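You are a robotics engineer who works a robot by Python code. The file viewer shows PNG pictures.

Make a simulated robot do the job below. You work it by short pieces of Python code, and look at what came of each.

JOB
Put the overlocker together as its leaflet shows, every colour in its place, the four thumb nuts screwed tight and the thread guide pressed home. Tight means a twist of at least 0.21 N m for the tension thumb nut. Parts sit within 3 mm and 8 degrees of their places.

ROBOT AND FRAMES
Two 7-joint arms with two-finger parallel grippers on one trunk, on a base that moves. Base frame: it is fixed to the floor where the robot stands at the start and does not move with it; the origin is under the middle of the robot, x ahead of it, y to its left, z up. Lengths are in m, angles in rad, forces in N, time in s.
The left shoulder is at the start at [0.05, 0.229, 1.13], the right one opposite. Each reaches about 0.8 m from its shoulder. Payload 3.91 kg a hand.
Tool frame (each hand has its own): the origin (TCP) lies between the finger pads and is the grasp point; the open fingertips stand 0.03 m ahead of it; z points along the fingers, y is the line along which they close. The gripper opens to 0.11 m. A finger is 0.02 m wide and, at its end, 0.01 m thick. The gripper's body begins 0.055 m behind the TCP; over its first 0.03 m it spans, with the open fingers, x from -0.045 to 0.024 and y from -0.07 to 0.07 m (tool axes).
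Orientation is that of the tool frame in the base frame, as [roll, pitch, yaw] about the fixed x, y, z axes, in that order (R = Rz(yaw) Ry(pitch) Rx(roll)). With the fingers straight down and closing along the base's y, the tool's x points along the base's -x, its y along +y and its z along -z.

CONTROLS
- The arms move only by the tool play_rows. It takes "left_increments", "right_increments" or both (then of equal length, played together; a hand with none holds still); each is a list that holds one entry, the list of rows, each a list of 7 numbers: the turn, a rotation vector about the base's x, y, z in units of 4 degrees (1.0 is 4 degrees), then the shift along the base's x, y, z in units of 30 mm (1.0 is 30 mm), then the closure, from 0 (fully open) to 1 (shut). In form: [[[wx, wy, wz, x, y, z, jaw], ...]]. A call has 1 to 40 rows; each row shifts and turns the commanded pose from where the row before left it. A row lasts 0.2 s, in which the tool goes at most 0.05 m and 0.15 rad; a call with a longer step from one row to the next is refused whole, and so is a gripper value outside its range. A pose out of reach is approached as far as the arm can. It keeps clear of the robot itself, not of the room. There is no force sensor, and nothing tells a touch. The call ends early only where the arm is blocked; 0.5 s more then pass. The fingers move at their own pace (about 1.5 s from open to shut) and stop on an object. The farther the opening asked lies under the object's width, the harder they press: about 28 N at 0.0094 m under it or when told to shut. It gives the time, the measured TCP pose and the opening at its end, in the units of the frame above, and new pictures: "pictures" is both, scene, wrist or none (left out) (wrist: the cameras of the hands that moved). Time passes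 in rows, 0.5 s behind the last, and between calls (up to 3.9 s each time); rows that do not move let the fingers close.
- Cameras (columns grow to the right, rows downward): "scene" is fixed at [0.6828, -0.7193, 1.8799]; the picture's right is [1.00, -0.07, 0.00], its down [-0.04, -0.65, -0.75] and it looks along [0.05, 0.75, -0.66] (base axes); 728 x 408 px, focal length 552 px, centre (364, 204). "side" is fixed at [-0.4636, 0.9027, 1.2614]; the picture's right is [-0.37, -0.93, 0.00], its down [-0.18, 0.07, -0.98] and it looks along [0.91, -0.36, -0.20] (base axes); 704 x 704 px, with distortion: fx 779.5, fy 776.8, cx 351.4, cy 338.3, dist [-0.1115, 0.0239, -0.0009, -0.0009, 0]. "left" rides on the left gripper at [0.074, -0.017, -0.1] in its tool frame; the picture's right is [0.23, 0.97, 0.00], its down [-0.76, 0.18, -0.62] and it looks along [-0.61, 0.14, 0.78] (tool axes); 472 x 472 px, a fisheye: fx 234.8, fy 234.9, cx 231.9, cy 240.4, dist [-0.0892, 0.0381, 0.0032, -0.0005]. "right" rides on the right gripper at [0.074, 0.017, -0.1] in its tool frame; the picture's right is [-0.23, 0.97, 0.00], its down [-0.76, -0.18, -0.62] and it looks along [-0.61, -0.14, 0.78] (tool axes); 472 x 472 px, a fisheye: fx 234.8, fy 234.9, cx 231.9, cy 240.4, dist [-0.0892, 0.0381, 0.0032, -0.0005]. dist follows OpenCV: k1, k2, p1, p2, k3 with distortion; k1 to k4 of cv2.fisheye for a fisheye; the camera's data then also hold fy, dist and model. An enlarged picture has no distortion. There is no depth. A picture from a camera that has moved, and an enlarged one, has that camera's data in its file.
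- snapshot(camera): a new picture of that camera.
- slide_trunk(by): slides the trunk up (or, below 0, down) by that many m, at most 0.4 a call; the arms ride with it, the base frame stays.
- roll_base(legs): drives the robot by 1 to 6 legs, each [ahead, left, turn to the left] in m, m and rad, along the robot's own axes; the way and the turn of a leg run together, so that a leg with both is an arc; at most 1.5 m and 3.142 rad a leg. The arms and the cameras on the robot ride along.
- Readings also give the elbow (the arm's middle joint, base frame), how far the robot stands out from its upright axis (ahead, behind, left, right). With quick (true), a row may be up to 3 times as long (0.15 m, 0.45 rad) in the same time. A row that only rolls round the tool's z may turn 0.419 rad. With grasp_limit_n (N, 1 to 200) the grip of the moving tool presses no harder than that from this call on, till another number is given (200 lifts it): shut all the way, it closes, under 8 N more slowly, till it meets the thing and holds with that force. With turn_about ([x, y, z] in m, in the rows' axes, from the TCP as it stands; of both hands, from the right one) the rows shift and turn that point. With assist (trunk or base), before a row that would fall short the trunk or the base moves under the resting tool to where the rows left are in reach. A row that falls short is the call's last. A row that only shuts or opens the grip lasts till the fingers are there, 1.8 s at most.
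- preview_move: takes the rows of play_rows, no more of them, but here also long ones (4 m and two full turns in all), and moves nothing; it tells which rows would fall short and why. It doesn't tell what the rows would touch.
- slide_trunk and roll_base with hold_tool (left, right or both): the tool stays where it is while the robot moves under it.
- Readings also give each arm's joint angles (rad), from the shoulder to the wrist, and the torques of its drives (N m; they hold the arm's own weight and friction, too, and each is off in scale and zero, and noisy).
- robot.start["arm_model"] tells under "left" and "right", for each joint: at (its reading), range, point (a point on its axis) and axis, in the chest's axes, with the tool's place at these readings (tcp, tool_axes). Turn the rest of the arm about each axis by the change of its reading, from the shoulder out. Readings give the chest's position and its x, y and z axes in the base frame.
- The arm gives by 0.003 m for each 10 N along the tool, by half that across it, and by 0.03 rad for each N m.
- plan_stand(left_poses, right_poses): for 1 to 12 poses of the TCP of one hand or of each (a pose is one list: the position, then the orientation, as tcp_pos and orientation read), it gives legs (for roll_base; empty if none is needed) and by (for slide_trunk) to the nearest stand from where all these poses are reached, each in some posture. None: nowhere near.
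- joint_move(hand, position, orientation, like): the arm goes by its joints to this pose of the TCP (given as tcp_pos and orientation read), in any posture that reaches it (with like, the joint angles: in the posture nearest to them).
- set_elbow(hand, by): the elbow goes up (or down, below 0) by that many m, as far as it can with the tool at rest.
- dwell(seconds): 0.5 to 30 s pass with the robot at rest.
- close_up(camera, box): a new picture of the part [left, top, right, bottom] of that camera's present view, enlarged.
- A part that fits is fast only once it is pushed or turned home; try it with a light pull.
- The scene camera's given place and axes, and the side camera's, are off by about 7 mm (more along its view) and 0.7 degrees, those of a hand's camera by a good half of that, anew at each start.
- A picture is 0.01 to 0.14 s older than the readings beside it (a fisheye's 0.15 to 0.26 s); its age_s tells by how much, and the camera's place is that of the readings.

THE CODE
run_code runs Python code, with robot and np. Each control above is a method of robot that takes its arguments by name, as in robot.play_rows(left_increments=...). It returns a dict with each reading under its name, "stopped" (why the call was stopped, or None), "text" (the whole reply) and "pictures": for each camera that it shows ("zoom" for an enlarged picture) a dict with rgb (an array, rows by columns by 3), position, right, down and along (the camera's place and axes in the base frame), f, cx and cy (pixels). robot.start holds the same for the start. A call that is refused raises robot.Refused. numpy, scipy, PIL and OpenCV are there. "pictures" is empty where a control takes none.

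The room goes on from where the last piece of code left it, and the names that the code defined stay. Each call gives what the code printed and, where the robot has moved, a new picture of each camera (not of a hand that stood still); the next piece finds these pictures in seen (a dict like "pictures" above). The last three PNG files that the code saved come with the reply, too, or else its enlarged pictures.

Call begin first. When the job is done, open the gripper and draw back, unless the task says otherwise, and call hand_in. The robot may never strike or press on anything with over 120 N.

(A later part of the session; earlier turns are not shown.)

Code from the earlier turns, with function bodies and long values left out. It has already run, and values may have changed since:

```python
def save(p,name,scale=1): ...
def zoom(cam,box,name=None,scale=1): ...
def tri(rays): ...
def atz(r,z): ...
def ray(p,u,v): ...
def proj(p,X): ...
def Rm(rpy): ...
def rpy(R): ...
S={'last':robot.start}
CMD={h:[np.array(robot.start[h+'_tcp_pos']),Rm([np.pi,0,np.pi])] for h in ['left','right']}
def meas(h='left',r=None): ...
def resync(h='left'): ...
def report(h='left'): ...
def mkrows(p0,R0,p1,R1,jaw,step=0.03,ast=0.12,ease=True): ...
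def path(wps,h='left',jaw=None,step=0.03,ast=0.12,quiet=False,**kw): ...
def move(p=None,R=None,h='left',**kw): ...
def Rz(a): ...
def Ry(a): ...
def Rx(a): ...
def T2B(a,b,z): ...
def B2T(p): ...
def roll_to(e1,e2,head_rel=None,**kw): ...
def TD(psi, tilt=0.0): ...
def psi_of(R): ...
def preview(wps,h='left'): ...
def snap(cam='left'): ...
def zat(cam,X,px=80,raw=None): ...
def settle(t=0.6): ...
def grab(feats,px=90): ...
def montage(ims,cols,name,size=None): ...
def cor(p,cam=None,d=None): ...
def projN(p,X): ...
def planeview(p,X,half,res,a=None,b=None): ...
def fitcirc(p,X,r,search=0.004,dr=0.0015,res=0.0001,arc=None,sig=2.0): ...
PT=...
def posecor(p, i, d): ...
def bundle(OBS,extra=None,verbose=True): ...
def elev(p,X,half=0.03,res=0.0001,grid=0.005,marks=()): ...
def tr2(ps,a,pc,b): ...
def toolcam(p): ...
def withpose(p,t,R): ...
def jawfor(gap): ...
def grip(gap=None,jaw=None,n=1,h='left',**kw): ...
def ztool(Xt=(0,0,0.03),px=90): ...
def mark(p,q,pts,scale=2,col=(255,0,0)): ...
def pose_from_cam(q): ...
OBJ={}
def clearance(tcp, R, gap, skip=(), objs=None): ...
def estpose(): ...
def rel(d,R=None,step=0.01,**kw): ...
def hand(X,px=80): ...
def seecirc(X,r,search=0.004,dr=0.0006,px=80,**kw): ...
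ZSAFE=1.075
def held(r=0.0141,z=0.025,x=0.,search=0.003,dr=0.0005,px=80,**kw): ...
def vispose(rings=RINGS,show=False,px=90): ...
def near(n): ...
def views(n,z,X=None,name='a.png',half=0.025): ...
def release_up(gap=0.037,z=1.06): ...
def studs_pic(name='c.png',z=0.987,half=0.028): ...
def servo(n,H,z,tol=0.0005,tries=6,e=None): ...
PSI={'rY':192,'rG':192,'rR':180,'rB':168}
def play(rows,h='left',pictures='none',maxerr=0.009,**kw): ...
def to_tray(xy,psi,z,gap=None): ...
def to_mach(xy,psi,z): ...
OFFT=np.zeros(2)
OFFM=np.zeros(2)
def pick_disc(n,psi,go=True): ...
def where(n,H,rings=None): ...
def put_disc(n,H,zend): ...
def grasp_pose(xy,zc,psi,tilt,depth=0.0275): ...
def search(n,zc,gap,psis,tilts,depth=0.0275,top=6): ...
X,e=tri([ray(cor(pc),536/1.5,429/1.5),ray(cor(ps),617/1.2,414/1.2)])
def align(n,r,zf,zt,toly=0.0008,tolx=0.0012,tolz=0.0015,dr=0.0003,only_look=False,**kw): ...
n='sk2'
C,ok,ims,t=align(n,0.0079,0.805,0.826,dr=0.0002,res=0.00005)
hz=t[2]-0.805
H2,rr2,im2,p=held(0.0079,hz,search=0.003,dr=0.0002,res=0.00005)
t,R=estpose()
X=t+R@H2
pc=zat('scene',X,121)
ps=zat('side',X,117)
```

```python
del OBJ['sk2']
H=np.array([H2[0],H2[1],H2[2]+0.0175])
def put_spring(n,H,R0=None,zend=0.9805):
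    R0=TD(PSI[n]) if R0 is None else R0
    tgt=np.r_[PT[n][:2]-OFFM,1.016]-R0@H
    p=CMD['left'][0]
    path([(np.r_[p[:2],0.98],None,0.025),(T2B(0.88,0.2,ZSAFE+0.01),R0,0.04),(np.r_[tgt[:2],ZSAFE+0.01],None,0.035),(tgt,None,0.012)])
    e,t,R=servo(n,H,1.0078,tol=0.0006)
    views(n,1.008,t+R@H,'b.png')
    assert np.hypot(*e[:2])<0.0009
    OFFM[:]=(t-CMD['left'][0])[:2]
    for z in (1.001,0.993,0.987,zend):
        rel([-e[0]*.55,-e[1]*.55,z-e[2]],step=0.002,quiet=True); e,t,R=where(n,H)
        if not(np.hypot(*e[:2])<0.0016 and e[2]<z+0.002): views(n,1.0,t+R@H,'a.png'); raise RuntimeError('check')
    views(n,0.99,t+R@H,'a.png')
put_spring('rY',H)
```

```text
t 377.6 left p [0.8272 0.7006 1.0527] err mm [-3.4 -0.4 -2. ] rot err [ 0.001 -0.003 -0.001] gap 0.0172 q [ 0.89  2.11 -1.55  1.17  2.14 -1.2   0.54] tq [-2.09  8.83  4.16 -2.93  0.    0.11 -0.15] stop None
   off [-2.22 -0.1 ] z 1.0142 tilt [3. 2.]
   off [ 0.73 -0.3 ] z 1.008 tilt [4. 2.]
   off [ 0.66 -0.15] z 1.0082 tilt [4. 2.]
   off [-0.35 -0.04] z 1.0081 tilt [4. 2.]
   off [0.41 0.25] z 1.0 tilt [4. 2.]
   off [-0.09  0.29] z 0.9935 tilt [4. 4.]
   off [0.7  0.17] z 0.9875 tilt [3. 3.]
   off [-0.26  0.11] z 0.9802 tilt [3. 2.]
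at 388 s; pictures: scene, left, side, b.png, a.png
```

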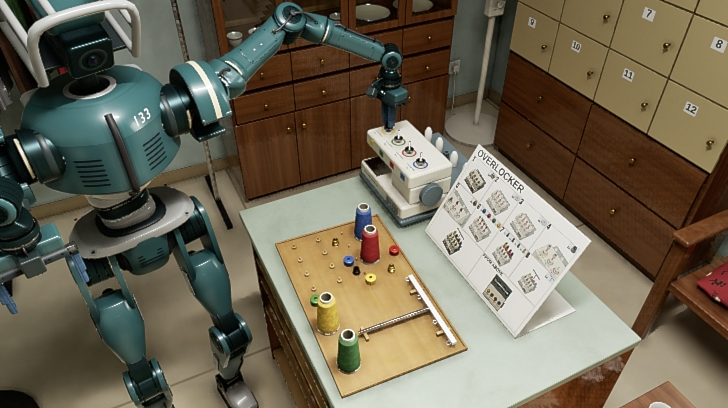

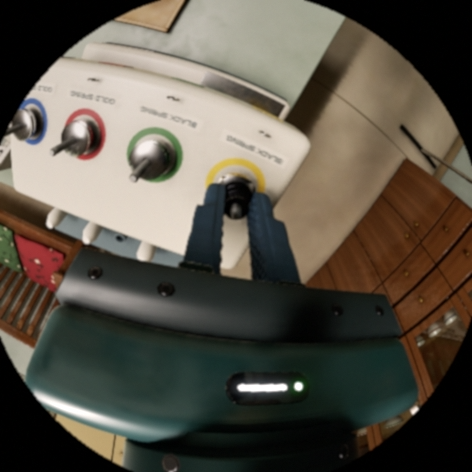

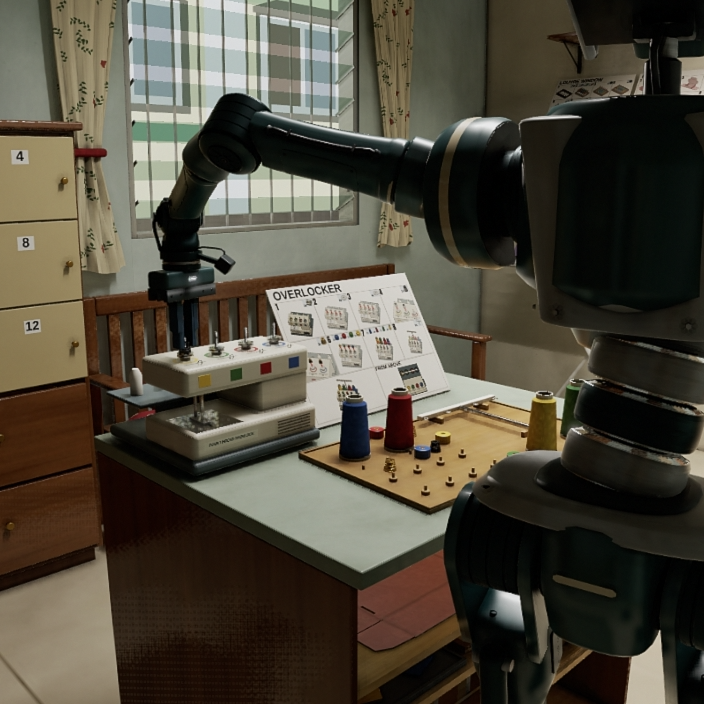

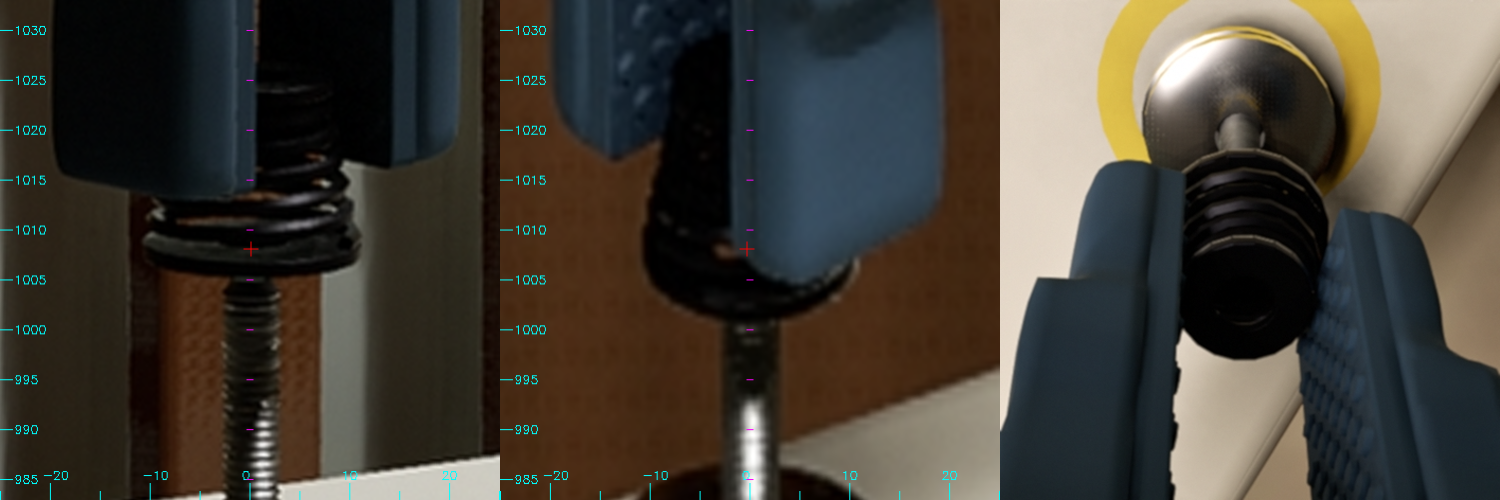

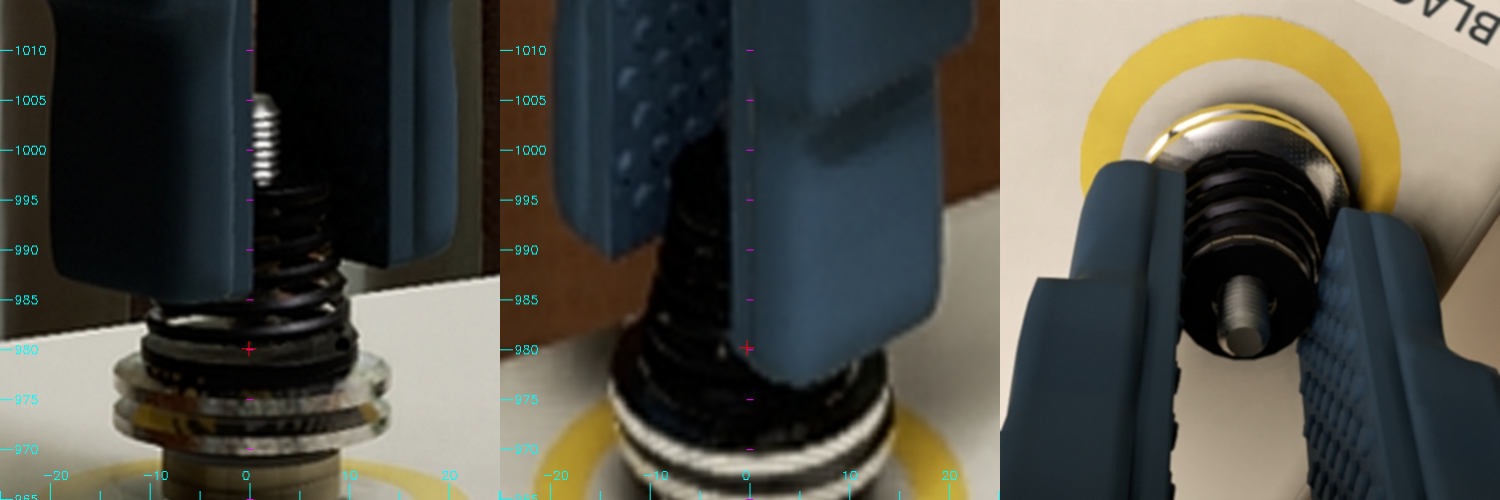

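```python
release_up(0.029)
print('upright',search('sk1',0.8003,0.025,range(0,360,5),[0],top=6))
print('tilted',search('sk1',0.8003,0.025,range(40,270,8),[-20,-12,12,20],top=10))
studs_pic('b.png',0.992)
```

```text
t 389.1 left p [0.8291 0.7018 1.0186] err mm [-2.4  0.8 -1.8] rot err [ 0.001 -0.003 -0.001] gap 0.0289 q [ 0.93  2.06 -1.65  1.15  2.15 -1.13  0.53] tq [-2.17  7.7   4.08 -3.2   0.    0.02 -0.17] stop None
upright [(3.0, 5, 0, 'tip-', 'nB'), (2.9, 10, 0, 'tip+', 'peg3'), (2.7, 0, 0, 'tip-', 'nB'), (2.1, 355, 0, 'tip-', 'nB'), (2.1, 15, 0, 'tip+', 'peg3'), (1.8, 75, 0, 'tip+', 'peg3')]
tilted [(3.9, 104, -20, 'body', 'cR'), (3.5, 96, -20, 'tip+', 'peg3'), (2.9, 184, 20, 'tip+', 'nB'), (2.9, 184, 12, 'tip+', 'nB'), (2.8, 192, 20, 'tip+', 'nB'), (2.8, 192, 12, 'tip+', 'nB'), (2.2, 176, 20, 'tip+', 'nB'), (2.2, 176, 12, 'tip+', 'nB'), (2.0, 224, 20, 'tip-', 'peg3'), (1.9, 224, 12, 'tip-', 'peg3')]
at 390 s; pictures: scene, left, side, b.png
```

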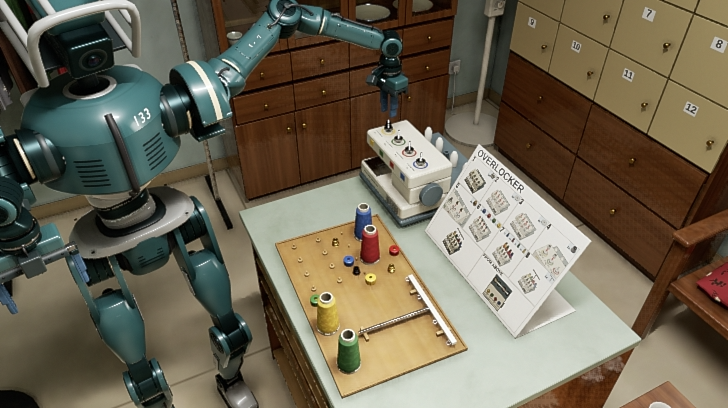

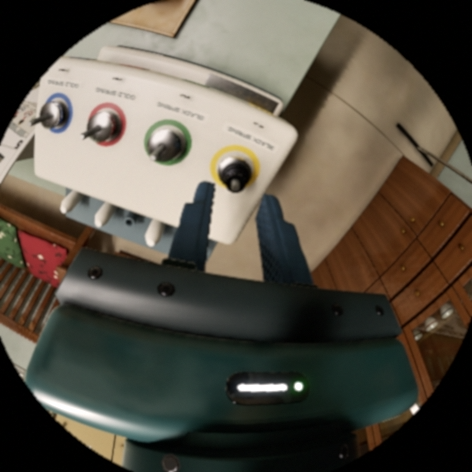

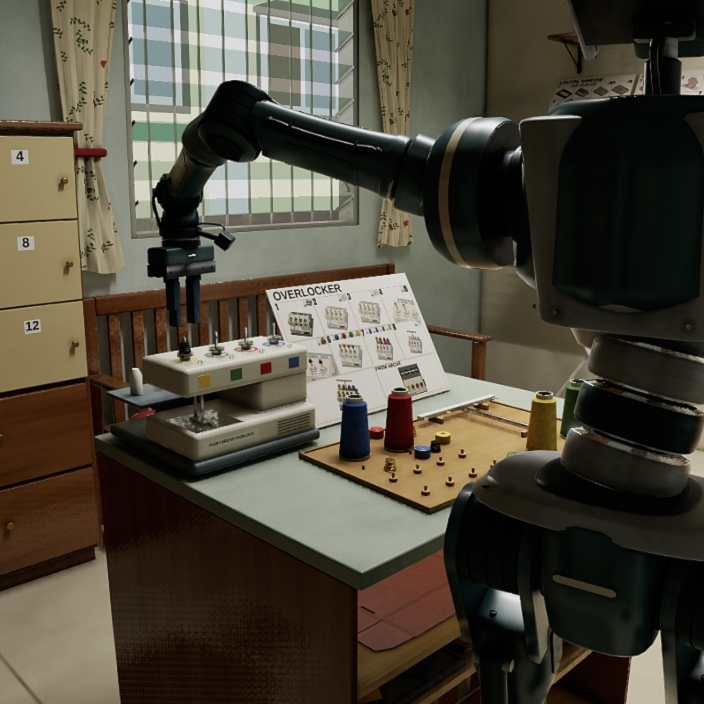

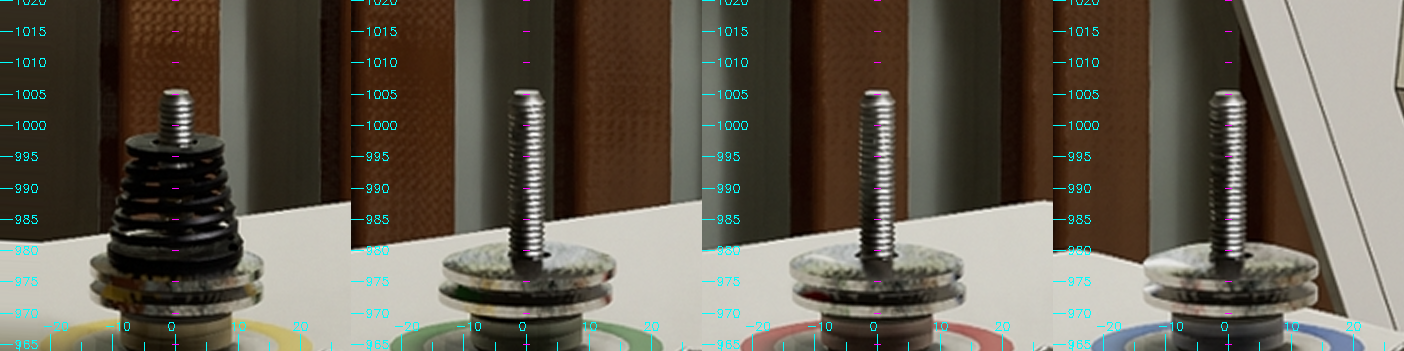

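```python
for psi in (0,8,35,45,55,65,72):
    p,R=np.r_[PT['sk1'][:2],0.8285],TD(psi)
    print(psi,[clearance(p,R,0.024,[],{k:OBJ[k]}) for k in ('nB','nY','cR','peg3','peg2')])
for n in ['nY','nG','nR','nB']:
    o={k:v for k,v in OBJ.items() if k[0]!='s' and np.linalg.norm(v[0]-PT[n][:2])<0.16}
    print(n,sorted([(clearance(np.r_[PT[n][:2],0.8235],TD(psi),0.036,[n],o),psi) for psi in range(0,360,8)],reverse=True)[:7])
```

```text
0 [(3.2, 'tip-', 'nB'), (11.1, 'tip+', 'nY'), (12.2, 'body', 'cR'), (5.6, 'tip+', 'peg3'), (20.0, 'tip-', 'peg2')]
8 [(3.4, 'tip-', 'nB'), (11.7, 'tip+', 'nY'), (16.4, 'body', 'cR'), (3.8, 'tip+', 'peg3'), (20.6, 'tip-', 'peg2')]
35 [(1.4, 'tip-', 'nB'), (12.2, 'tip+', 'nY'), (16.5, 'cam', 'cR'), (2.5, 'tip+', 'peg3'), (28.3, 'tip-', 'peg2')]
45 [(3.1, 'tip-', 'nB'), (11.2, 'tip+', 'nY'), (16.5, 'cam', 'cR'), (2.5, 'tip+', 'peg3'), (31.7, 'tip-', 'peg2')]
55 [(6.1, 'tip-', 'nB'), (11.6, 'tip+', 'nY'), (15.6, 'body', 'cR'), (2.5, 'tip+', 'peg3'), (34.0, 'tip-', 'peg2')]
65 [(9.9, 'tip-', 'nB'), (13.3, 'tip+', 'nY'), (9.9, 'body', 'cR'), (2.5, 'tip+', 'peg3'), (36.4, 'tip-', 'peg2')]
72 [(12.2, 'tip-', 'nB'), (15.2, 'tip+', 'nY'), (4.9, 'body', 'cR'), (2.5, 'tip+', 'peg3'), (34.7, 'tip+', 'peg2')]
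nY [((23.6, 'cam', 'cR'), 96), ((22.6, 'tip+', 'peg3'), 104), ((19.7, 'tip+', 'peg3'), 256), ((16.9, 'tip+', 'peg3'), 248), ((16.7, 'body', 'cR'), 264), ((15.0, 'cam', 'cR'), 88), ((14.4, 'body', 'cR'), 112)]
nG [((16.2, 'cam', 'cY'), 296), ((15.6, 'body', 'cY'), 88), ((15.2, 'body', 'cY'), 96), ((14.5, 'body', 'cY'), 80), ((14.4, 'tip-', 'pd03'), 304), ((13.1, 'body', 'cY'), 104), ((11.8, 'body', 'cY'), 72)]
nR [((15.1, 'body', 'cR'), 200), ((11.6, 'cam', 'cR'), 192), ((11.5, 'cam', 'cR'), 184), ((11.5, 'cam', 'cR'), 176), ((11.5, 'cam', 'cR'), 168), ((11.5, 'cam', 'cR'), 160), ((11.5, 'cam', 'cR'), 152)]
nB [((11.5, 'cam', 'cR'), 352), ((11.5, 'cam', 'cR'), 344), ((11.5, 'cam', 'cR'), 8), ((11.5, 'cam', 'cR'), 0), ((11.5, 'cam', 'cB'), 16), ((10.1, 'tip-', 'peg2'), 336), ((9.0, 'body', 'cR'), 24)]
at 390 s; pictures: none, as the robot has not moved
```

```python
def pick_spring(n,psi,zt,gap,tolz=0.0012):
    print('clearance',clearance(np.r_[PT[n][:2],zt],TD(psi),gap,[n]))
    to_tray(PT[n][:2]-OFFT,psi,0.86,gap)
    C,ok,ims,t=align(n,0.0079,0.805,zt,dr=0.0002,res=0.00005,tolz=tolz)
    if not ok: montage(ims,4,'a.png',300); raise RuntimeError('not aligned')
    OFFT[:]=(t-CMD['left'][0])[:2]
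    grip(jaw=1.0,n=2,grasp_limit_n=10); assert 0.014<S['last']['left_finger_gap']<0.021
    hz=t[2]-0.805
    rel([0,0,0.02],step=0.006,quiet=True); settle(0.5); del OBJ[n]
    H2,rr2,im2,p=held(0.0079,hz,search=0.003,dr=0.0002,res=0.00005); print('top in tool',H2*1000,rr2)
    t,R=estpose(); X=t+R@H2
    pc=zat('scene',X,121); ps=zat('side',X,117)
    montage([im2,p['rgb'],elev(pc,X-[0,0,.008],0.025,marks=[X]),elev(ps,X-[0,0,.008],0.025,marks=[X])],4,'c.png',380)
    return np.array([H2[0],H2[1],H2[2]+0.0175])
H=pick_spring('sk1',60,0.8285,0.025)
```

```text
clearance (2.5, 'tip+', 'peg3')
t 397.8 left p [0.7104 0.2844 0.8608] err mm [-1.7 -0.2  0.8] rot err [-0.002  0.001 -0.003] gap 0.0252 q [ 0.49  1.36 -1.    1.79  1.25 -1.13 -0.29] tq [ 5.92  7.41  5.08  1.83 -0.08  0.08 -0.11] stop None
    sk1 at [0.7098 0.2846 0.805 ] r 7.96 off(tool) mm [-0.39 -0.28] z 0.8605
    sk1 at [0.7103 0.2842 0.805 ] r 7.86 off(tool) mm [0.24 0.21] z 0.8273
t 401.5 left p [0.7091 0.2838 0.8276] err mm [-2.7 -0.4 -0.4] rot err [-0.002  0.001 -0.003] gap 0.0168 q [ 0.46  1.3  -1.03  1.72  1.21 -1.08 -0.29] tq [ 6.41  7.53  5.13  1.92  0.01 -0.02 -0.16] stop None
top in tool [ 0.5833 -0.0092 22.3154] 0.008059166666666668
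at 403 s; pictures: scene, left, side, c.png
```

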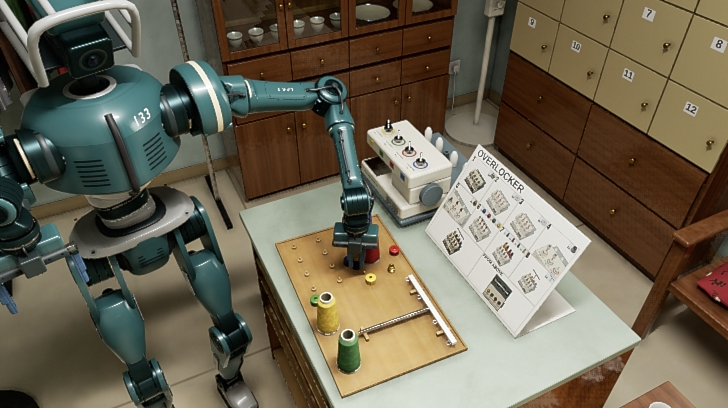

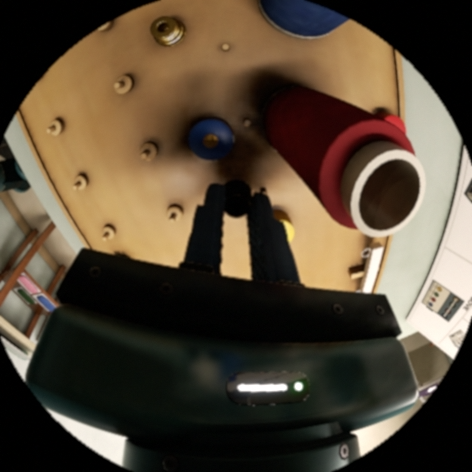

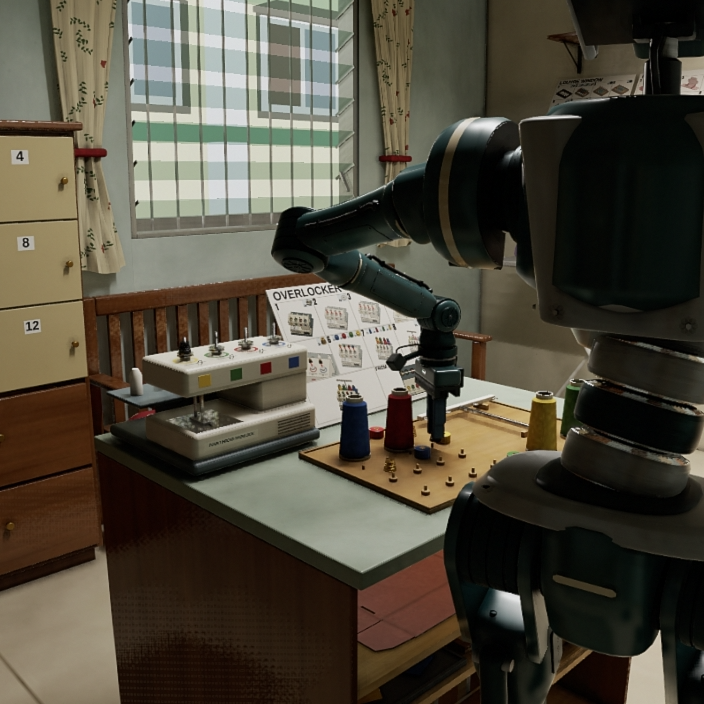

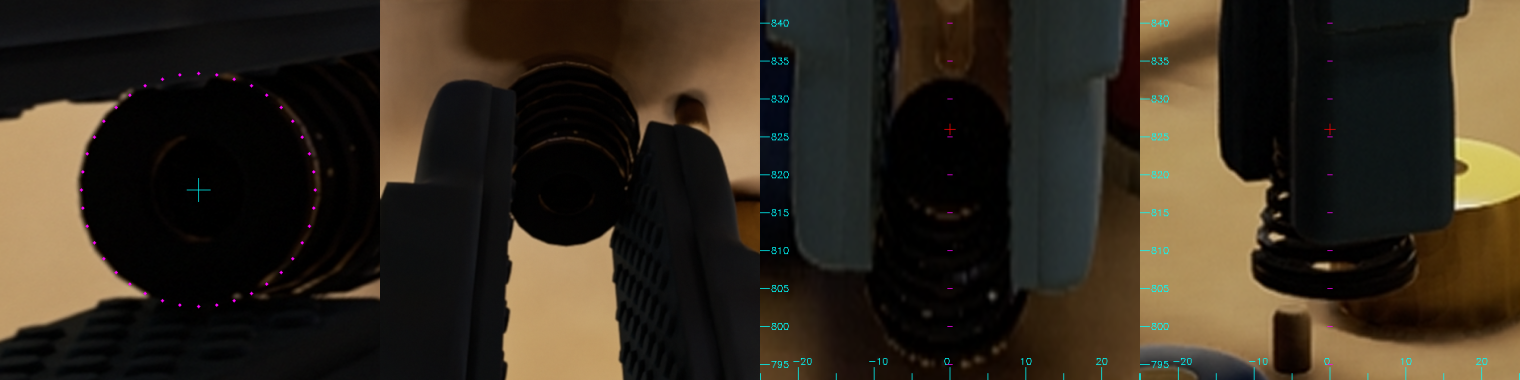

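```python
H[0]-=0.00015
put_spring('rG',H)
release_up(0.029)
H=pick_spring('sg1',165,0.826,0.029)
```

```text
t 411.3 left p [0.855  0.6426 1.0543] err mm [-2.9 -0.3 -1.5] rot err [-0.003 -0.001 -0.009] gap 0.0168 q [ 0.79  2.03 -1.39  1.19  2.1  -1.22  0.67] tq [-0.1   9.09  4.27 -3.34  0.03  0.09 -0.21] stop None
   off [0.7  0.08] z 1.0144 tilt [ 2. -2.]
   off [-0.27  0.51] z 1.0083 tilt [ 1. -2.]
   off [-0.45 -0.04] z 1.0005 tilt [ 3. -2.]
   off [-0.55 -0.09] z 0.9938 tilt [ 2. -2.]
   off [0.3  0.16] z 0.9864 tilt [ 2. -1.]
   off [0.33 0.29] z 0.9806 tilt [ 3. -1.]
t 420.7 left p [0.8549 0.6435 1.0195] err mm [-2.8  1.  -2.3] rot err [-0.002 -0.002 -0.009] gap 0.0286 q [ 0.81  1.98 -1.48  1.18  2.12 -1.14  0.66] tq [-0.43  9.27  4.31 -2.97  0.    0.01 -0.16] stop None
clearance (15.2, 'tip+', 'peg0')
t 426.1 left p [0.6541 0.3989 0.8565] err mm [-2.9  0.5 -3.5] rot err [-0.006  0.001 -0.003] gap 0.0286 q [ 0.41  1.71 -1.31  2.07  1.18 -0.74  1.67] tq [ 2.82  8.38  3.5   1.69 -0.09 -0.05 -0.11] stop None
    sg1 at [0.6553 0.3972 0.805 ] r 7.72 off(tool) mm [-1.45 -1.3 ] z 0.8572
    sg1 at [0.6522 0.3972 0.805 ] r 7.63 off(tool) mm [ 4.26 -0.35] z 0.8278
Traceback (most recent call last):
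  File "code50", line 5, in <module>
    H=pick_spring('sg1',165,0.826,0.029)
  File "code49", line 6, in pick_spring
    if not ok: montage(ims,4,'a.png',300); raise RuntimeError('not aligned')
                                           ^^^^^^^^^^^^^^^^^^^^^^^^^^^^^^^^^
RuntimeError: not aligned
at 429 s; pictures: scene, left, side, b.png, a.png
```

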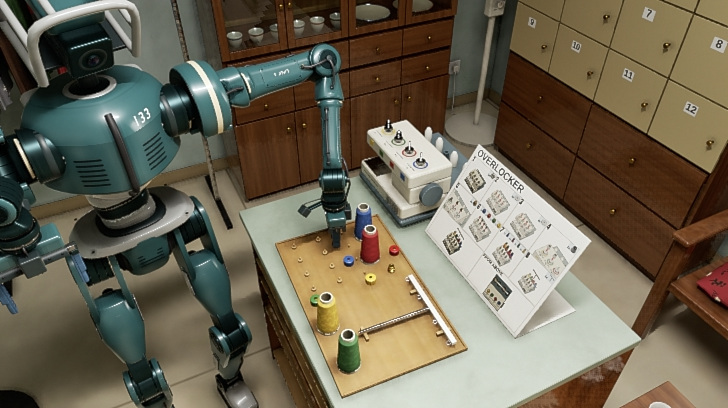

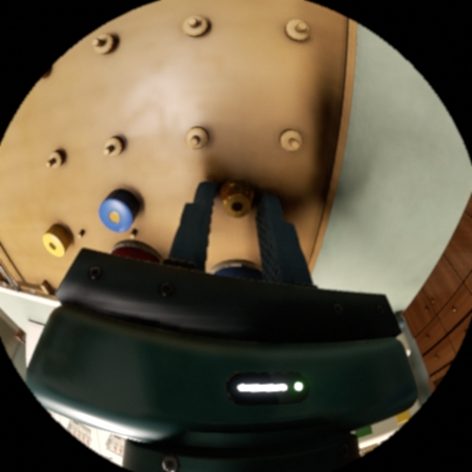

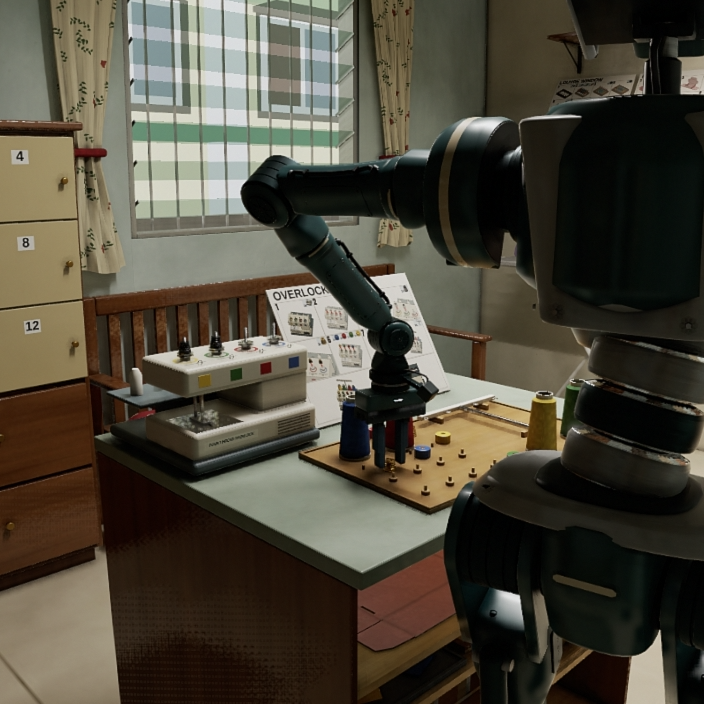

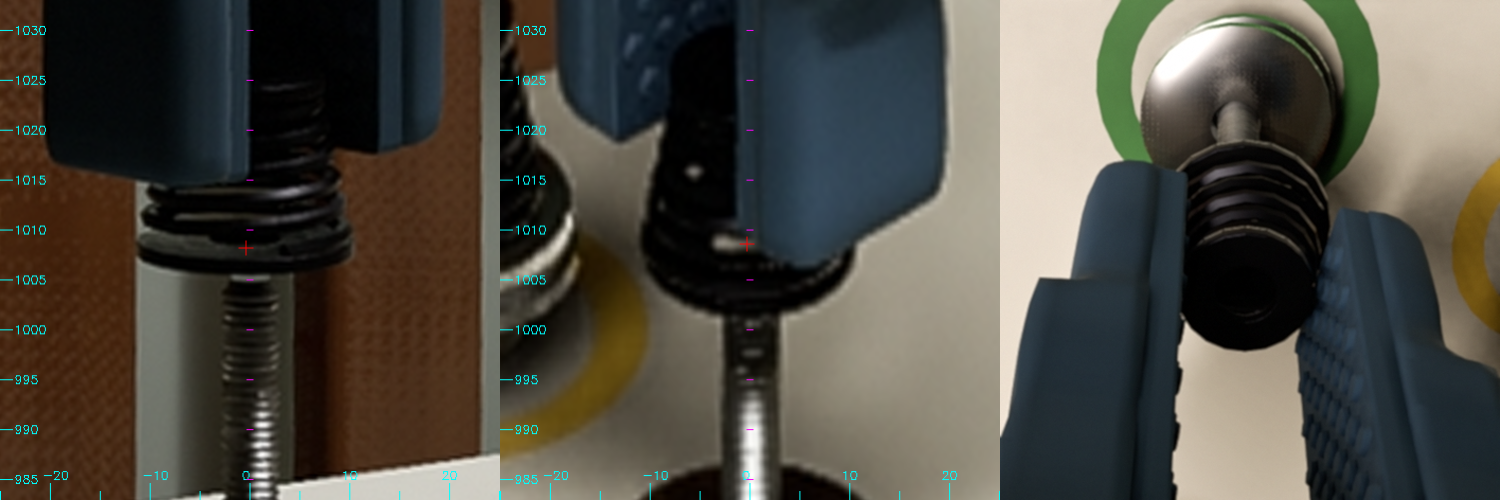

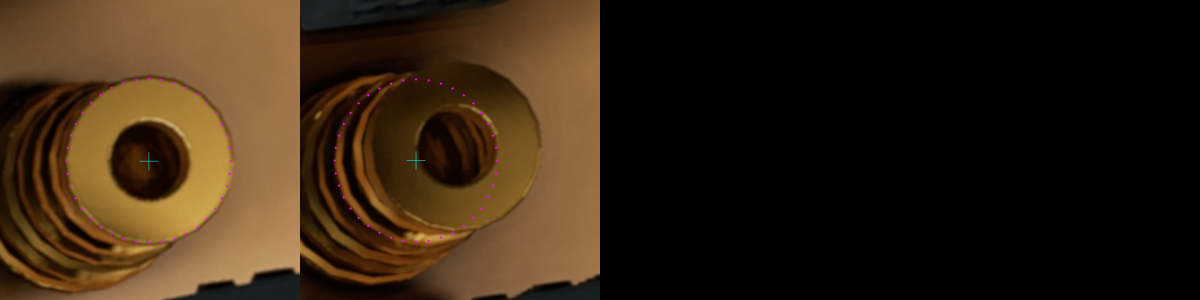

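```python
def pick_spring(n,psi,zt,gap,tolz=0.0013,go=True,r=0.00375):
    print('clearance',clearance(np.r_[PT[n][:2],zt],TD(psi),gap,[n]))
    if go: to_tray(PT[n][:2]-OFFT,psi,0.86,gap)
    C,ok,ims,t=align(n,r,0.805,zt,dr=0.0001,res=0.00005,tolz=tolz,sig=3)
    if not ok: montage(ims,4,'a.png',300); raise RuntimeError('not aligned')
    OFFT[:]=(t-CMD['left'][0])[:2]
    grip(jaw=1.0,n=2,grasp_limit_n=10); assert 0.014<S['last']['left_finger_gap']<0.021
    hz=t[2]-0.805
    rel([0,0,0.02],step=0.006,quiet=True); settle(0.5); del OBJ[n]
    H2,rr2,im2,p=held(r,hz,search=0.002,dr=0.0001,res=0.00005,sig=3); print('top in tool',H2*1000,rr2)
    t,R=estpose(); X=t+R@H2
    pc=zat('scene',X,121); ps=zat('side',X,117)
    montage([im2,p['rgb'],elev(pc,X-[0,0,.008],0.025,marks=[X]),elev(ps,X-[0,0,.008],0.025,marks=[X])],4,'c.png',380)
    return np.array([H2[0],H2[1],H2[2]+0.0175])
H=pick_spring('sg1',165,0.826,0.029,go=False)
```

```text
clearance (15.2, 'tip+', 'peg0')
    sg1 at [0.6561 0.3983 0.805 ] r 3.72 off(tool) mm [0.36 0.3 ] z 0.8279
    sg1 at [0.6564 0.3982 0.805 ] r 3.72 off(tool) mm [0.39 0.24] z 0.8257
t 431.6 left p [0.6563 0.3981 0.8264] err mm [-2.1  0.6 -1.1] rot err [-0.006  0.003 -0.002] gap 0.0184 q [ 0.39  1.62 -1.33  1.99  1.12 -0.71  1.69] tq [ 3.11  8.22  3.27  1.41  0.    0.03 -0.16] stop None
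top in tool [ 0.4    -0.0833 20.7409] 0.0036925
at 434 s; pictures: scene, left, side, c.png
```

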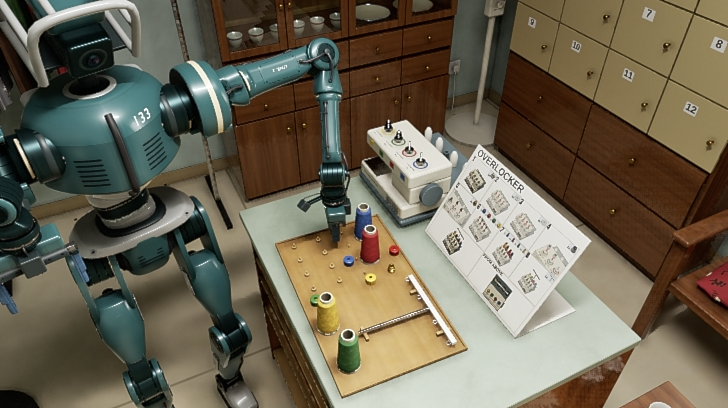

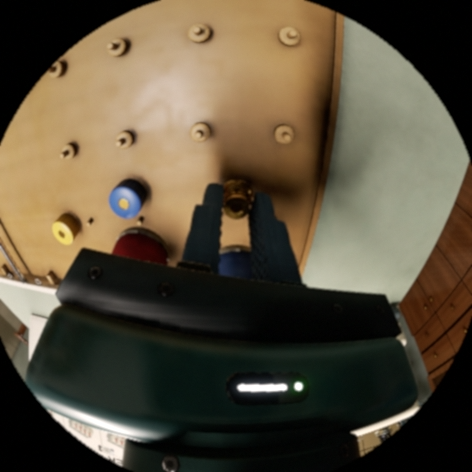

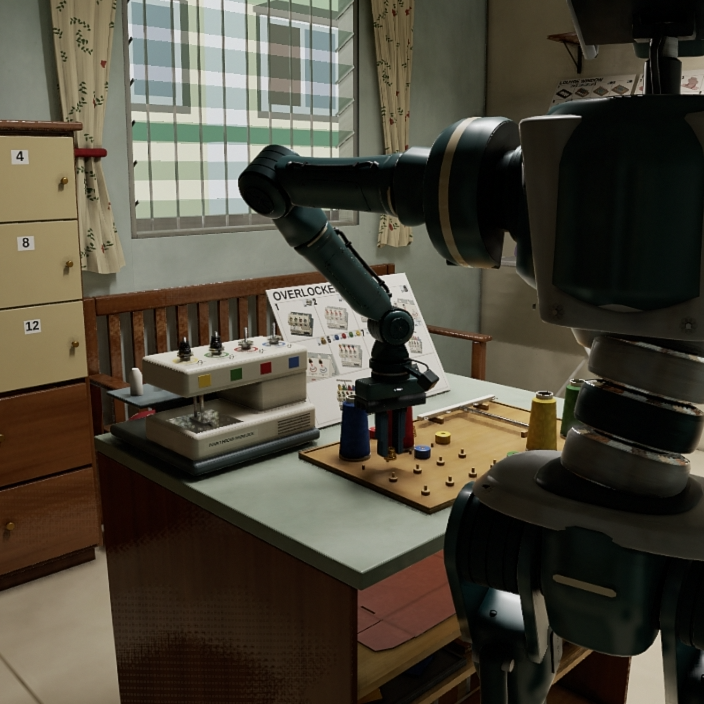

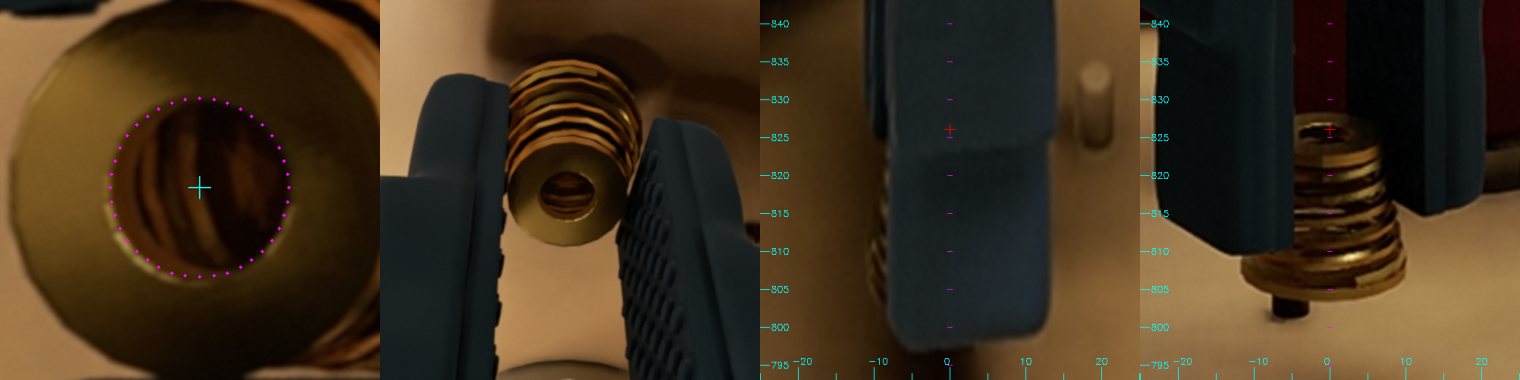

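```python
put_spring('rR',H)
release_up(0.029)
H=pick_spring('sg2',145,0.826,0.029)
```

```text
t 438.5 left p [0.8807 0.5851 1.0531] err mm [-1.8  2.1 -1.1] rot err [ 0.004 -0.006 -0.008] gap 0.0184 q [ 0.66  1.94 -1.18  1.18  2.04 -1.25  0.6 ] tq [ 1.01 10.23  5.02 -2.93 -0.1   0.12 -0.11] stop None
   off [0.62 0.91] z 1.0149 tilt [4. 3.]
   off [-0.56 -1.39] z 1.0083 tilt [4. 2.]
   off [-0.37  0.65] z 1.0074 tilt [5. 2.]
   off [-0.29 -0.47] z 1.0082 tilt [3. 3.]
   off [0.64 0.57] z 1.0007 tilt [3. 3.]
   off [-0.52  0.05] z 0.9924 tilt [5. 3.]
   off [-0.35 -0.2 ] z 0.9867 tilt [4. 3.]
   off [-0.37 -0.09] z 0.9807 tilt [4. 2.]
t 450.3 left p [0.8802 0.5833 1.0193] err mm [-2.6  0.6 -1.3] rot err [ 0.002 -0.005 -0.006] gap 0.0296 q [ 0.66  1.89 -1.26  1.17  2.05 -1.17  0.6 ] tq [ 1.29 10.82  4.42 -2.58  0.    0.02 -0.15] stop None
clearance (18.4, 'body', 'cR')
t 456.1 left p [0.8008 0.2874 0.8582] err mm [-4.2 -0.1 -1.8] rot err [ 0.002 -0.004 -0.006] gap 0.0296 q [ 0.47  1.23 -0.8   1.42  1.3  -1.23  0.86] tq [ 8.    9.03  5.62  1.74 -0.01  0.04 -0.12] stop None
    sg2 at [0.8036 0.2881 0.805 ] r 3.72 off(tool) mm [-1.78  0.87] z 0.8583
    sg2 at [0.8044 0.2884 0.805 ] r 3.66 off(tool) mm [ 0.03 -1.07] z 0.8259
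    sg2 at [0.8044 0.2889 0.805 ] r 3.65 off(tool) mm [0.45 0.21] z 0.8258
t 461.1 left p [0.8048 0.2881 0.8261] err mm [-1.9  0.9 -1.7] rot err [ 0.001 -0.004 -0.006] gap 0.0172 q [ 0.45  1.17 -0.82  1.33  1.27 -1.18  0.82] tq [ 7.73  8.37  5.18  1.43 -0.01  0.04 -0.18] stop None
top in tool [ 0.5425 -0.0317 20.7713] 0.0036575000000000006
at 463 s; pictures: scene, left, side, b.png, a.png, c.png
```

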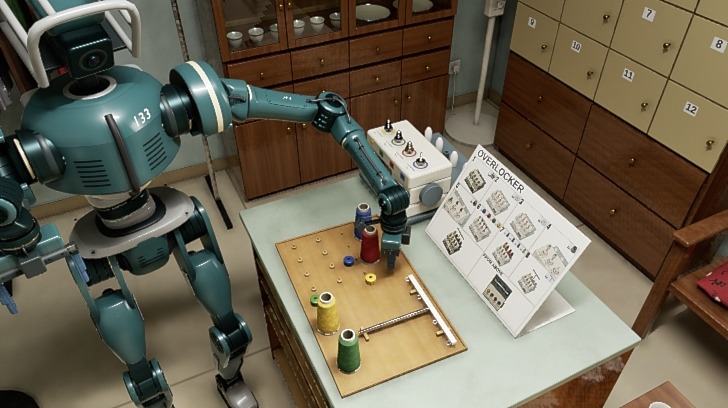

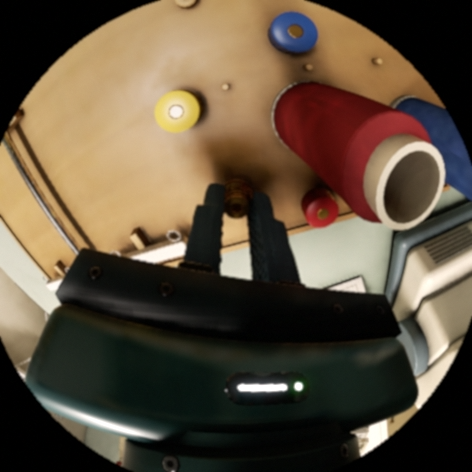

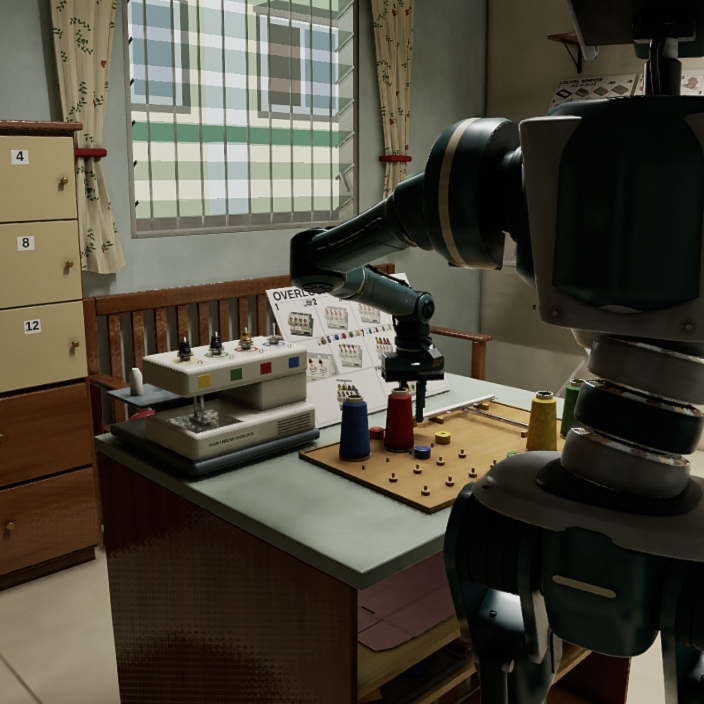

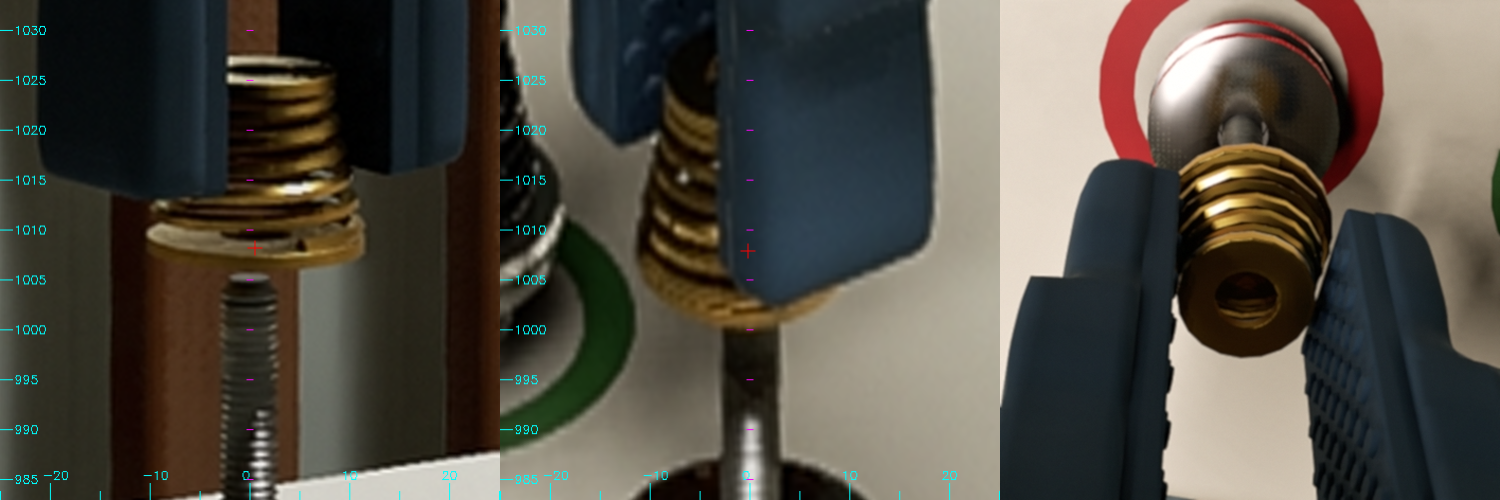

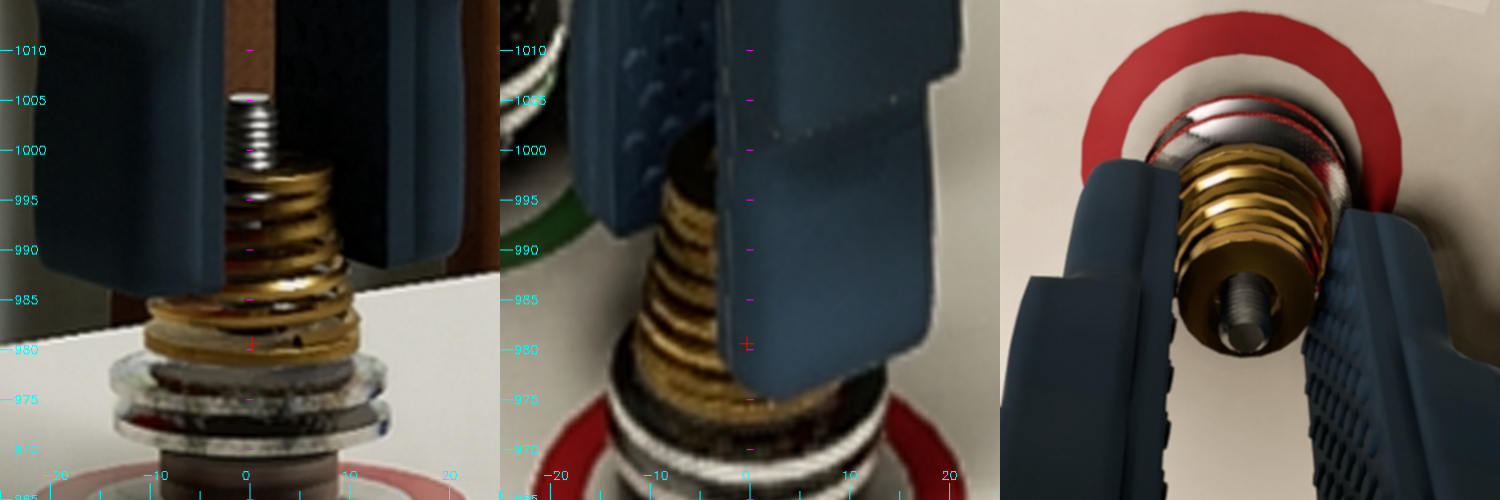

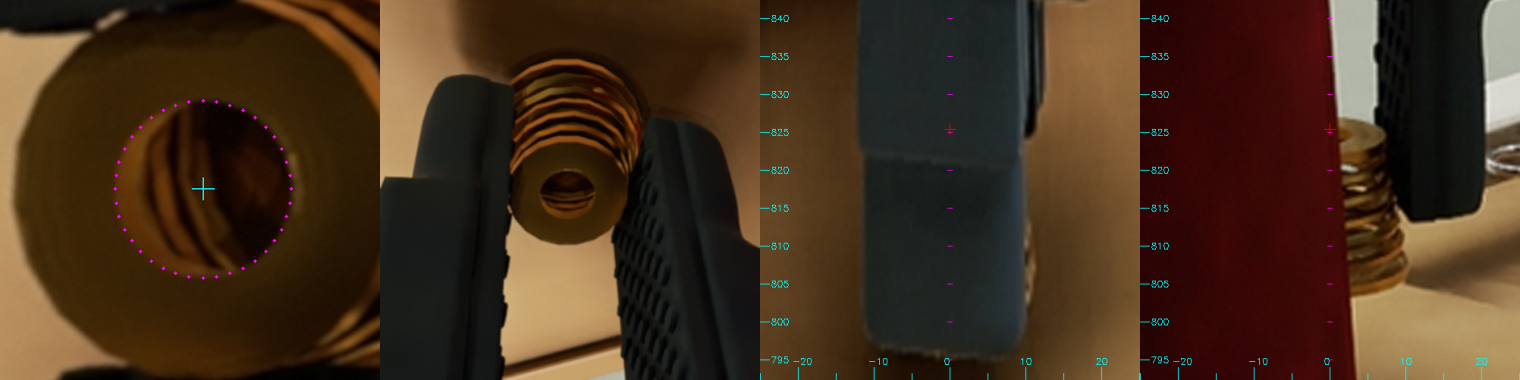

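```python
put_spring('rB',H)
release_up(0.029); studs_pic('b.png',0.992)
def pick_nut(n,psi,zt=0.8225,gap=0.036,go=True,force=15):
    print('clearance',clearance(np.r_[PT[n][:2],zt],TD(psi),gap,[n]))
    if go: to_tray(PT[n][:2]-OFFT,psi,0.86,gap)
    C,ok,ims,t=align(n,0.0044,0.805,zt,dr=0.0001,res=0.00005,tolx=0.0007,toly=0.001,sig=3)
    if not ok: montage(ims,4,'a.png',300); raise RuntimeError('not aligned')
    OFFT[:]=(t-CMD['left'][0])[:2]
    grip(jaw=1.0,n=2,grasp_limit_n=force); assert 0.024<S['last']['left_finger_gap']<0.029
    hz=t[2]-0.805
    rel([0,0,0.02],step=0.006,quiet=True); settle(0.5); del OBJ[n]
    H2,rr2,im2,p=held(0.0044,hz,search=0.002,dr=0.0001,res=0.00005,sig=3); print('top in tool',H2*1000,rr2)
    t,R=estpose(); X=t+R@H2
    pc=zat('scene',X,121); ps=zat('side',X,117)
    montage([im2,p['rgb'],elev(pc,X-[0,0,.008],0.025,marks=[X]),elev(ps,X-[0,0,.008],0.025,marks=[X])],4,'a.png',380)
    return np.array([H2[0],H2[1],H2[2]+0.0175])
H=pick_nut('nY',100)
```

```text
t 468.4 left p [0.9053 0.5242 1.0503] err mm [-2.8  0.2 -4. ] rot err [-0.002  0.001 -0.001] gap 0.0172 q [ 0.52  1.79 -0.89  1.11  1.91 -1.34  0.52] tq [ 3.02 12.76  4.73 -1.87  0.08  0.08 -0.18] stop None
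   off [ 0.45 -0.26] z 1.0137 tilt [1. 0.]
   off [ 0.6  -0.16] z 1.0081 tilt [0. 0.]
   off [-0.37  0.  ] z 1.0083 tilt [ 1. -0.]
   off [-0.34  0.16] z 1.0014 tilt [1. 1.]
   off [-0.26  0.02] z 0.9918 tilt [1. 1.]
   off [-0.02  0.64] z 0.9875 tilt [-0. -0.]
   off [-0.04  0.37] z 0.9807 tilt [0. 1.]
t 479.4 left p [0.905  0.5251 1.0195] err mm [-2.7  1.2 -1. ] rot err [-0.001 -0.    -0.002] gap 0.0292 q [ 0.51  1.76 -0.96  1.1   1.93 -1.26  0.51] tq [ 3.31 12.2   4.8  -2.12  0.    0.   -0.16] stop None
clearance (24.0, 'tip+', 'peg3')
t 485.7 left p [0.7436 0.2482 0.8583] err mm [-3.8 -1.2 -1.7] rot err [-0.005  0.004 -0.002] gap 0.0362 q [ 0.47  1.19 -0.82  1.6   1.22 -1.27  0.29] tq [ 7.3   7.58  5.49  2.36 -0.04  0.11 -0.11] stop None
    nY at [0.7458 0.25   0.805 ] r 4.19 off(tool) mm [0.32 2.53] z 0.8588
    nY at [0.7453 0.2504 0.805 ] r 4.79 off(tool) mm [-0.91 -1.41] z 0.8209
    nY at [0.7459 0.2502 0.805 ] r 4.81 off(tool) mm [-0.18 -0.54] z 0.8232
t 490.8 left p [0.746  0.2505 0.8237] err mm [-2.8  0.6 -1.1] rot err [-0.006  0.003 -0.003] gap 0.0261 q [ 0.44  1.13 -0.84  1.51  1.18 -1.21  0.26] tq [ 7.8   7.1   5.32  1.99 -0.02  0.01 -0.17] stop None
top in tool [-0.0967 -0.0275 18.2419] 0.004796666666666666
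at 493 s; pictures: scene, left, side, b.png, a.png
```

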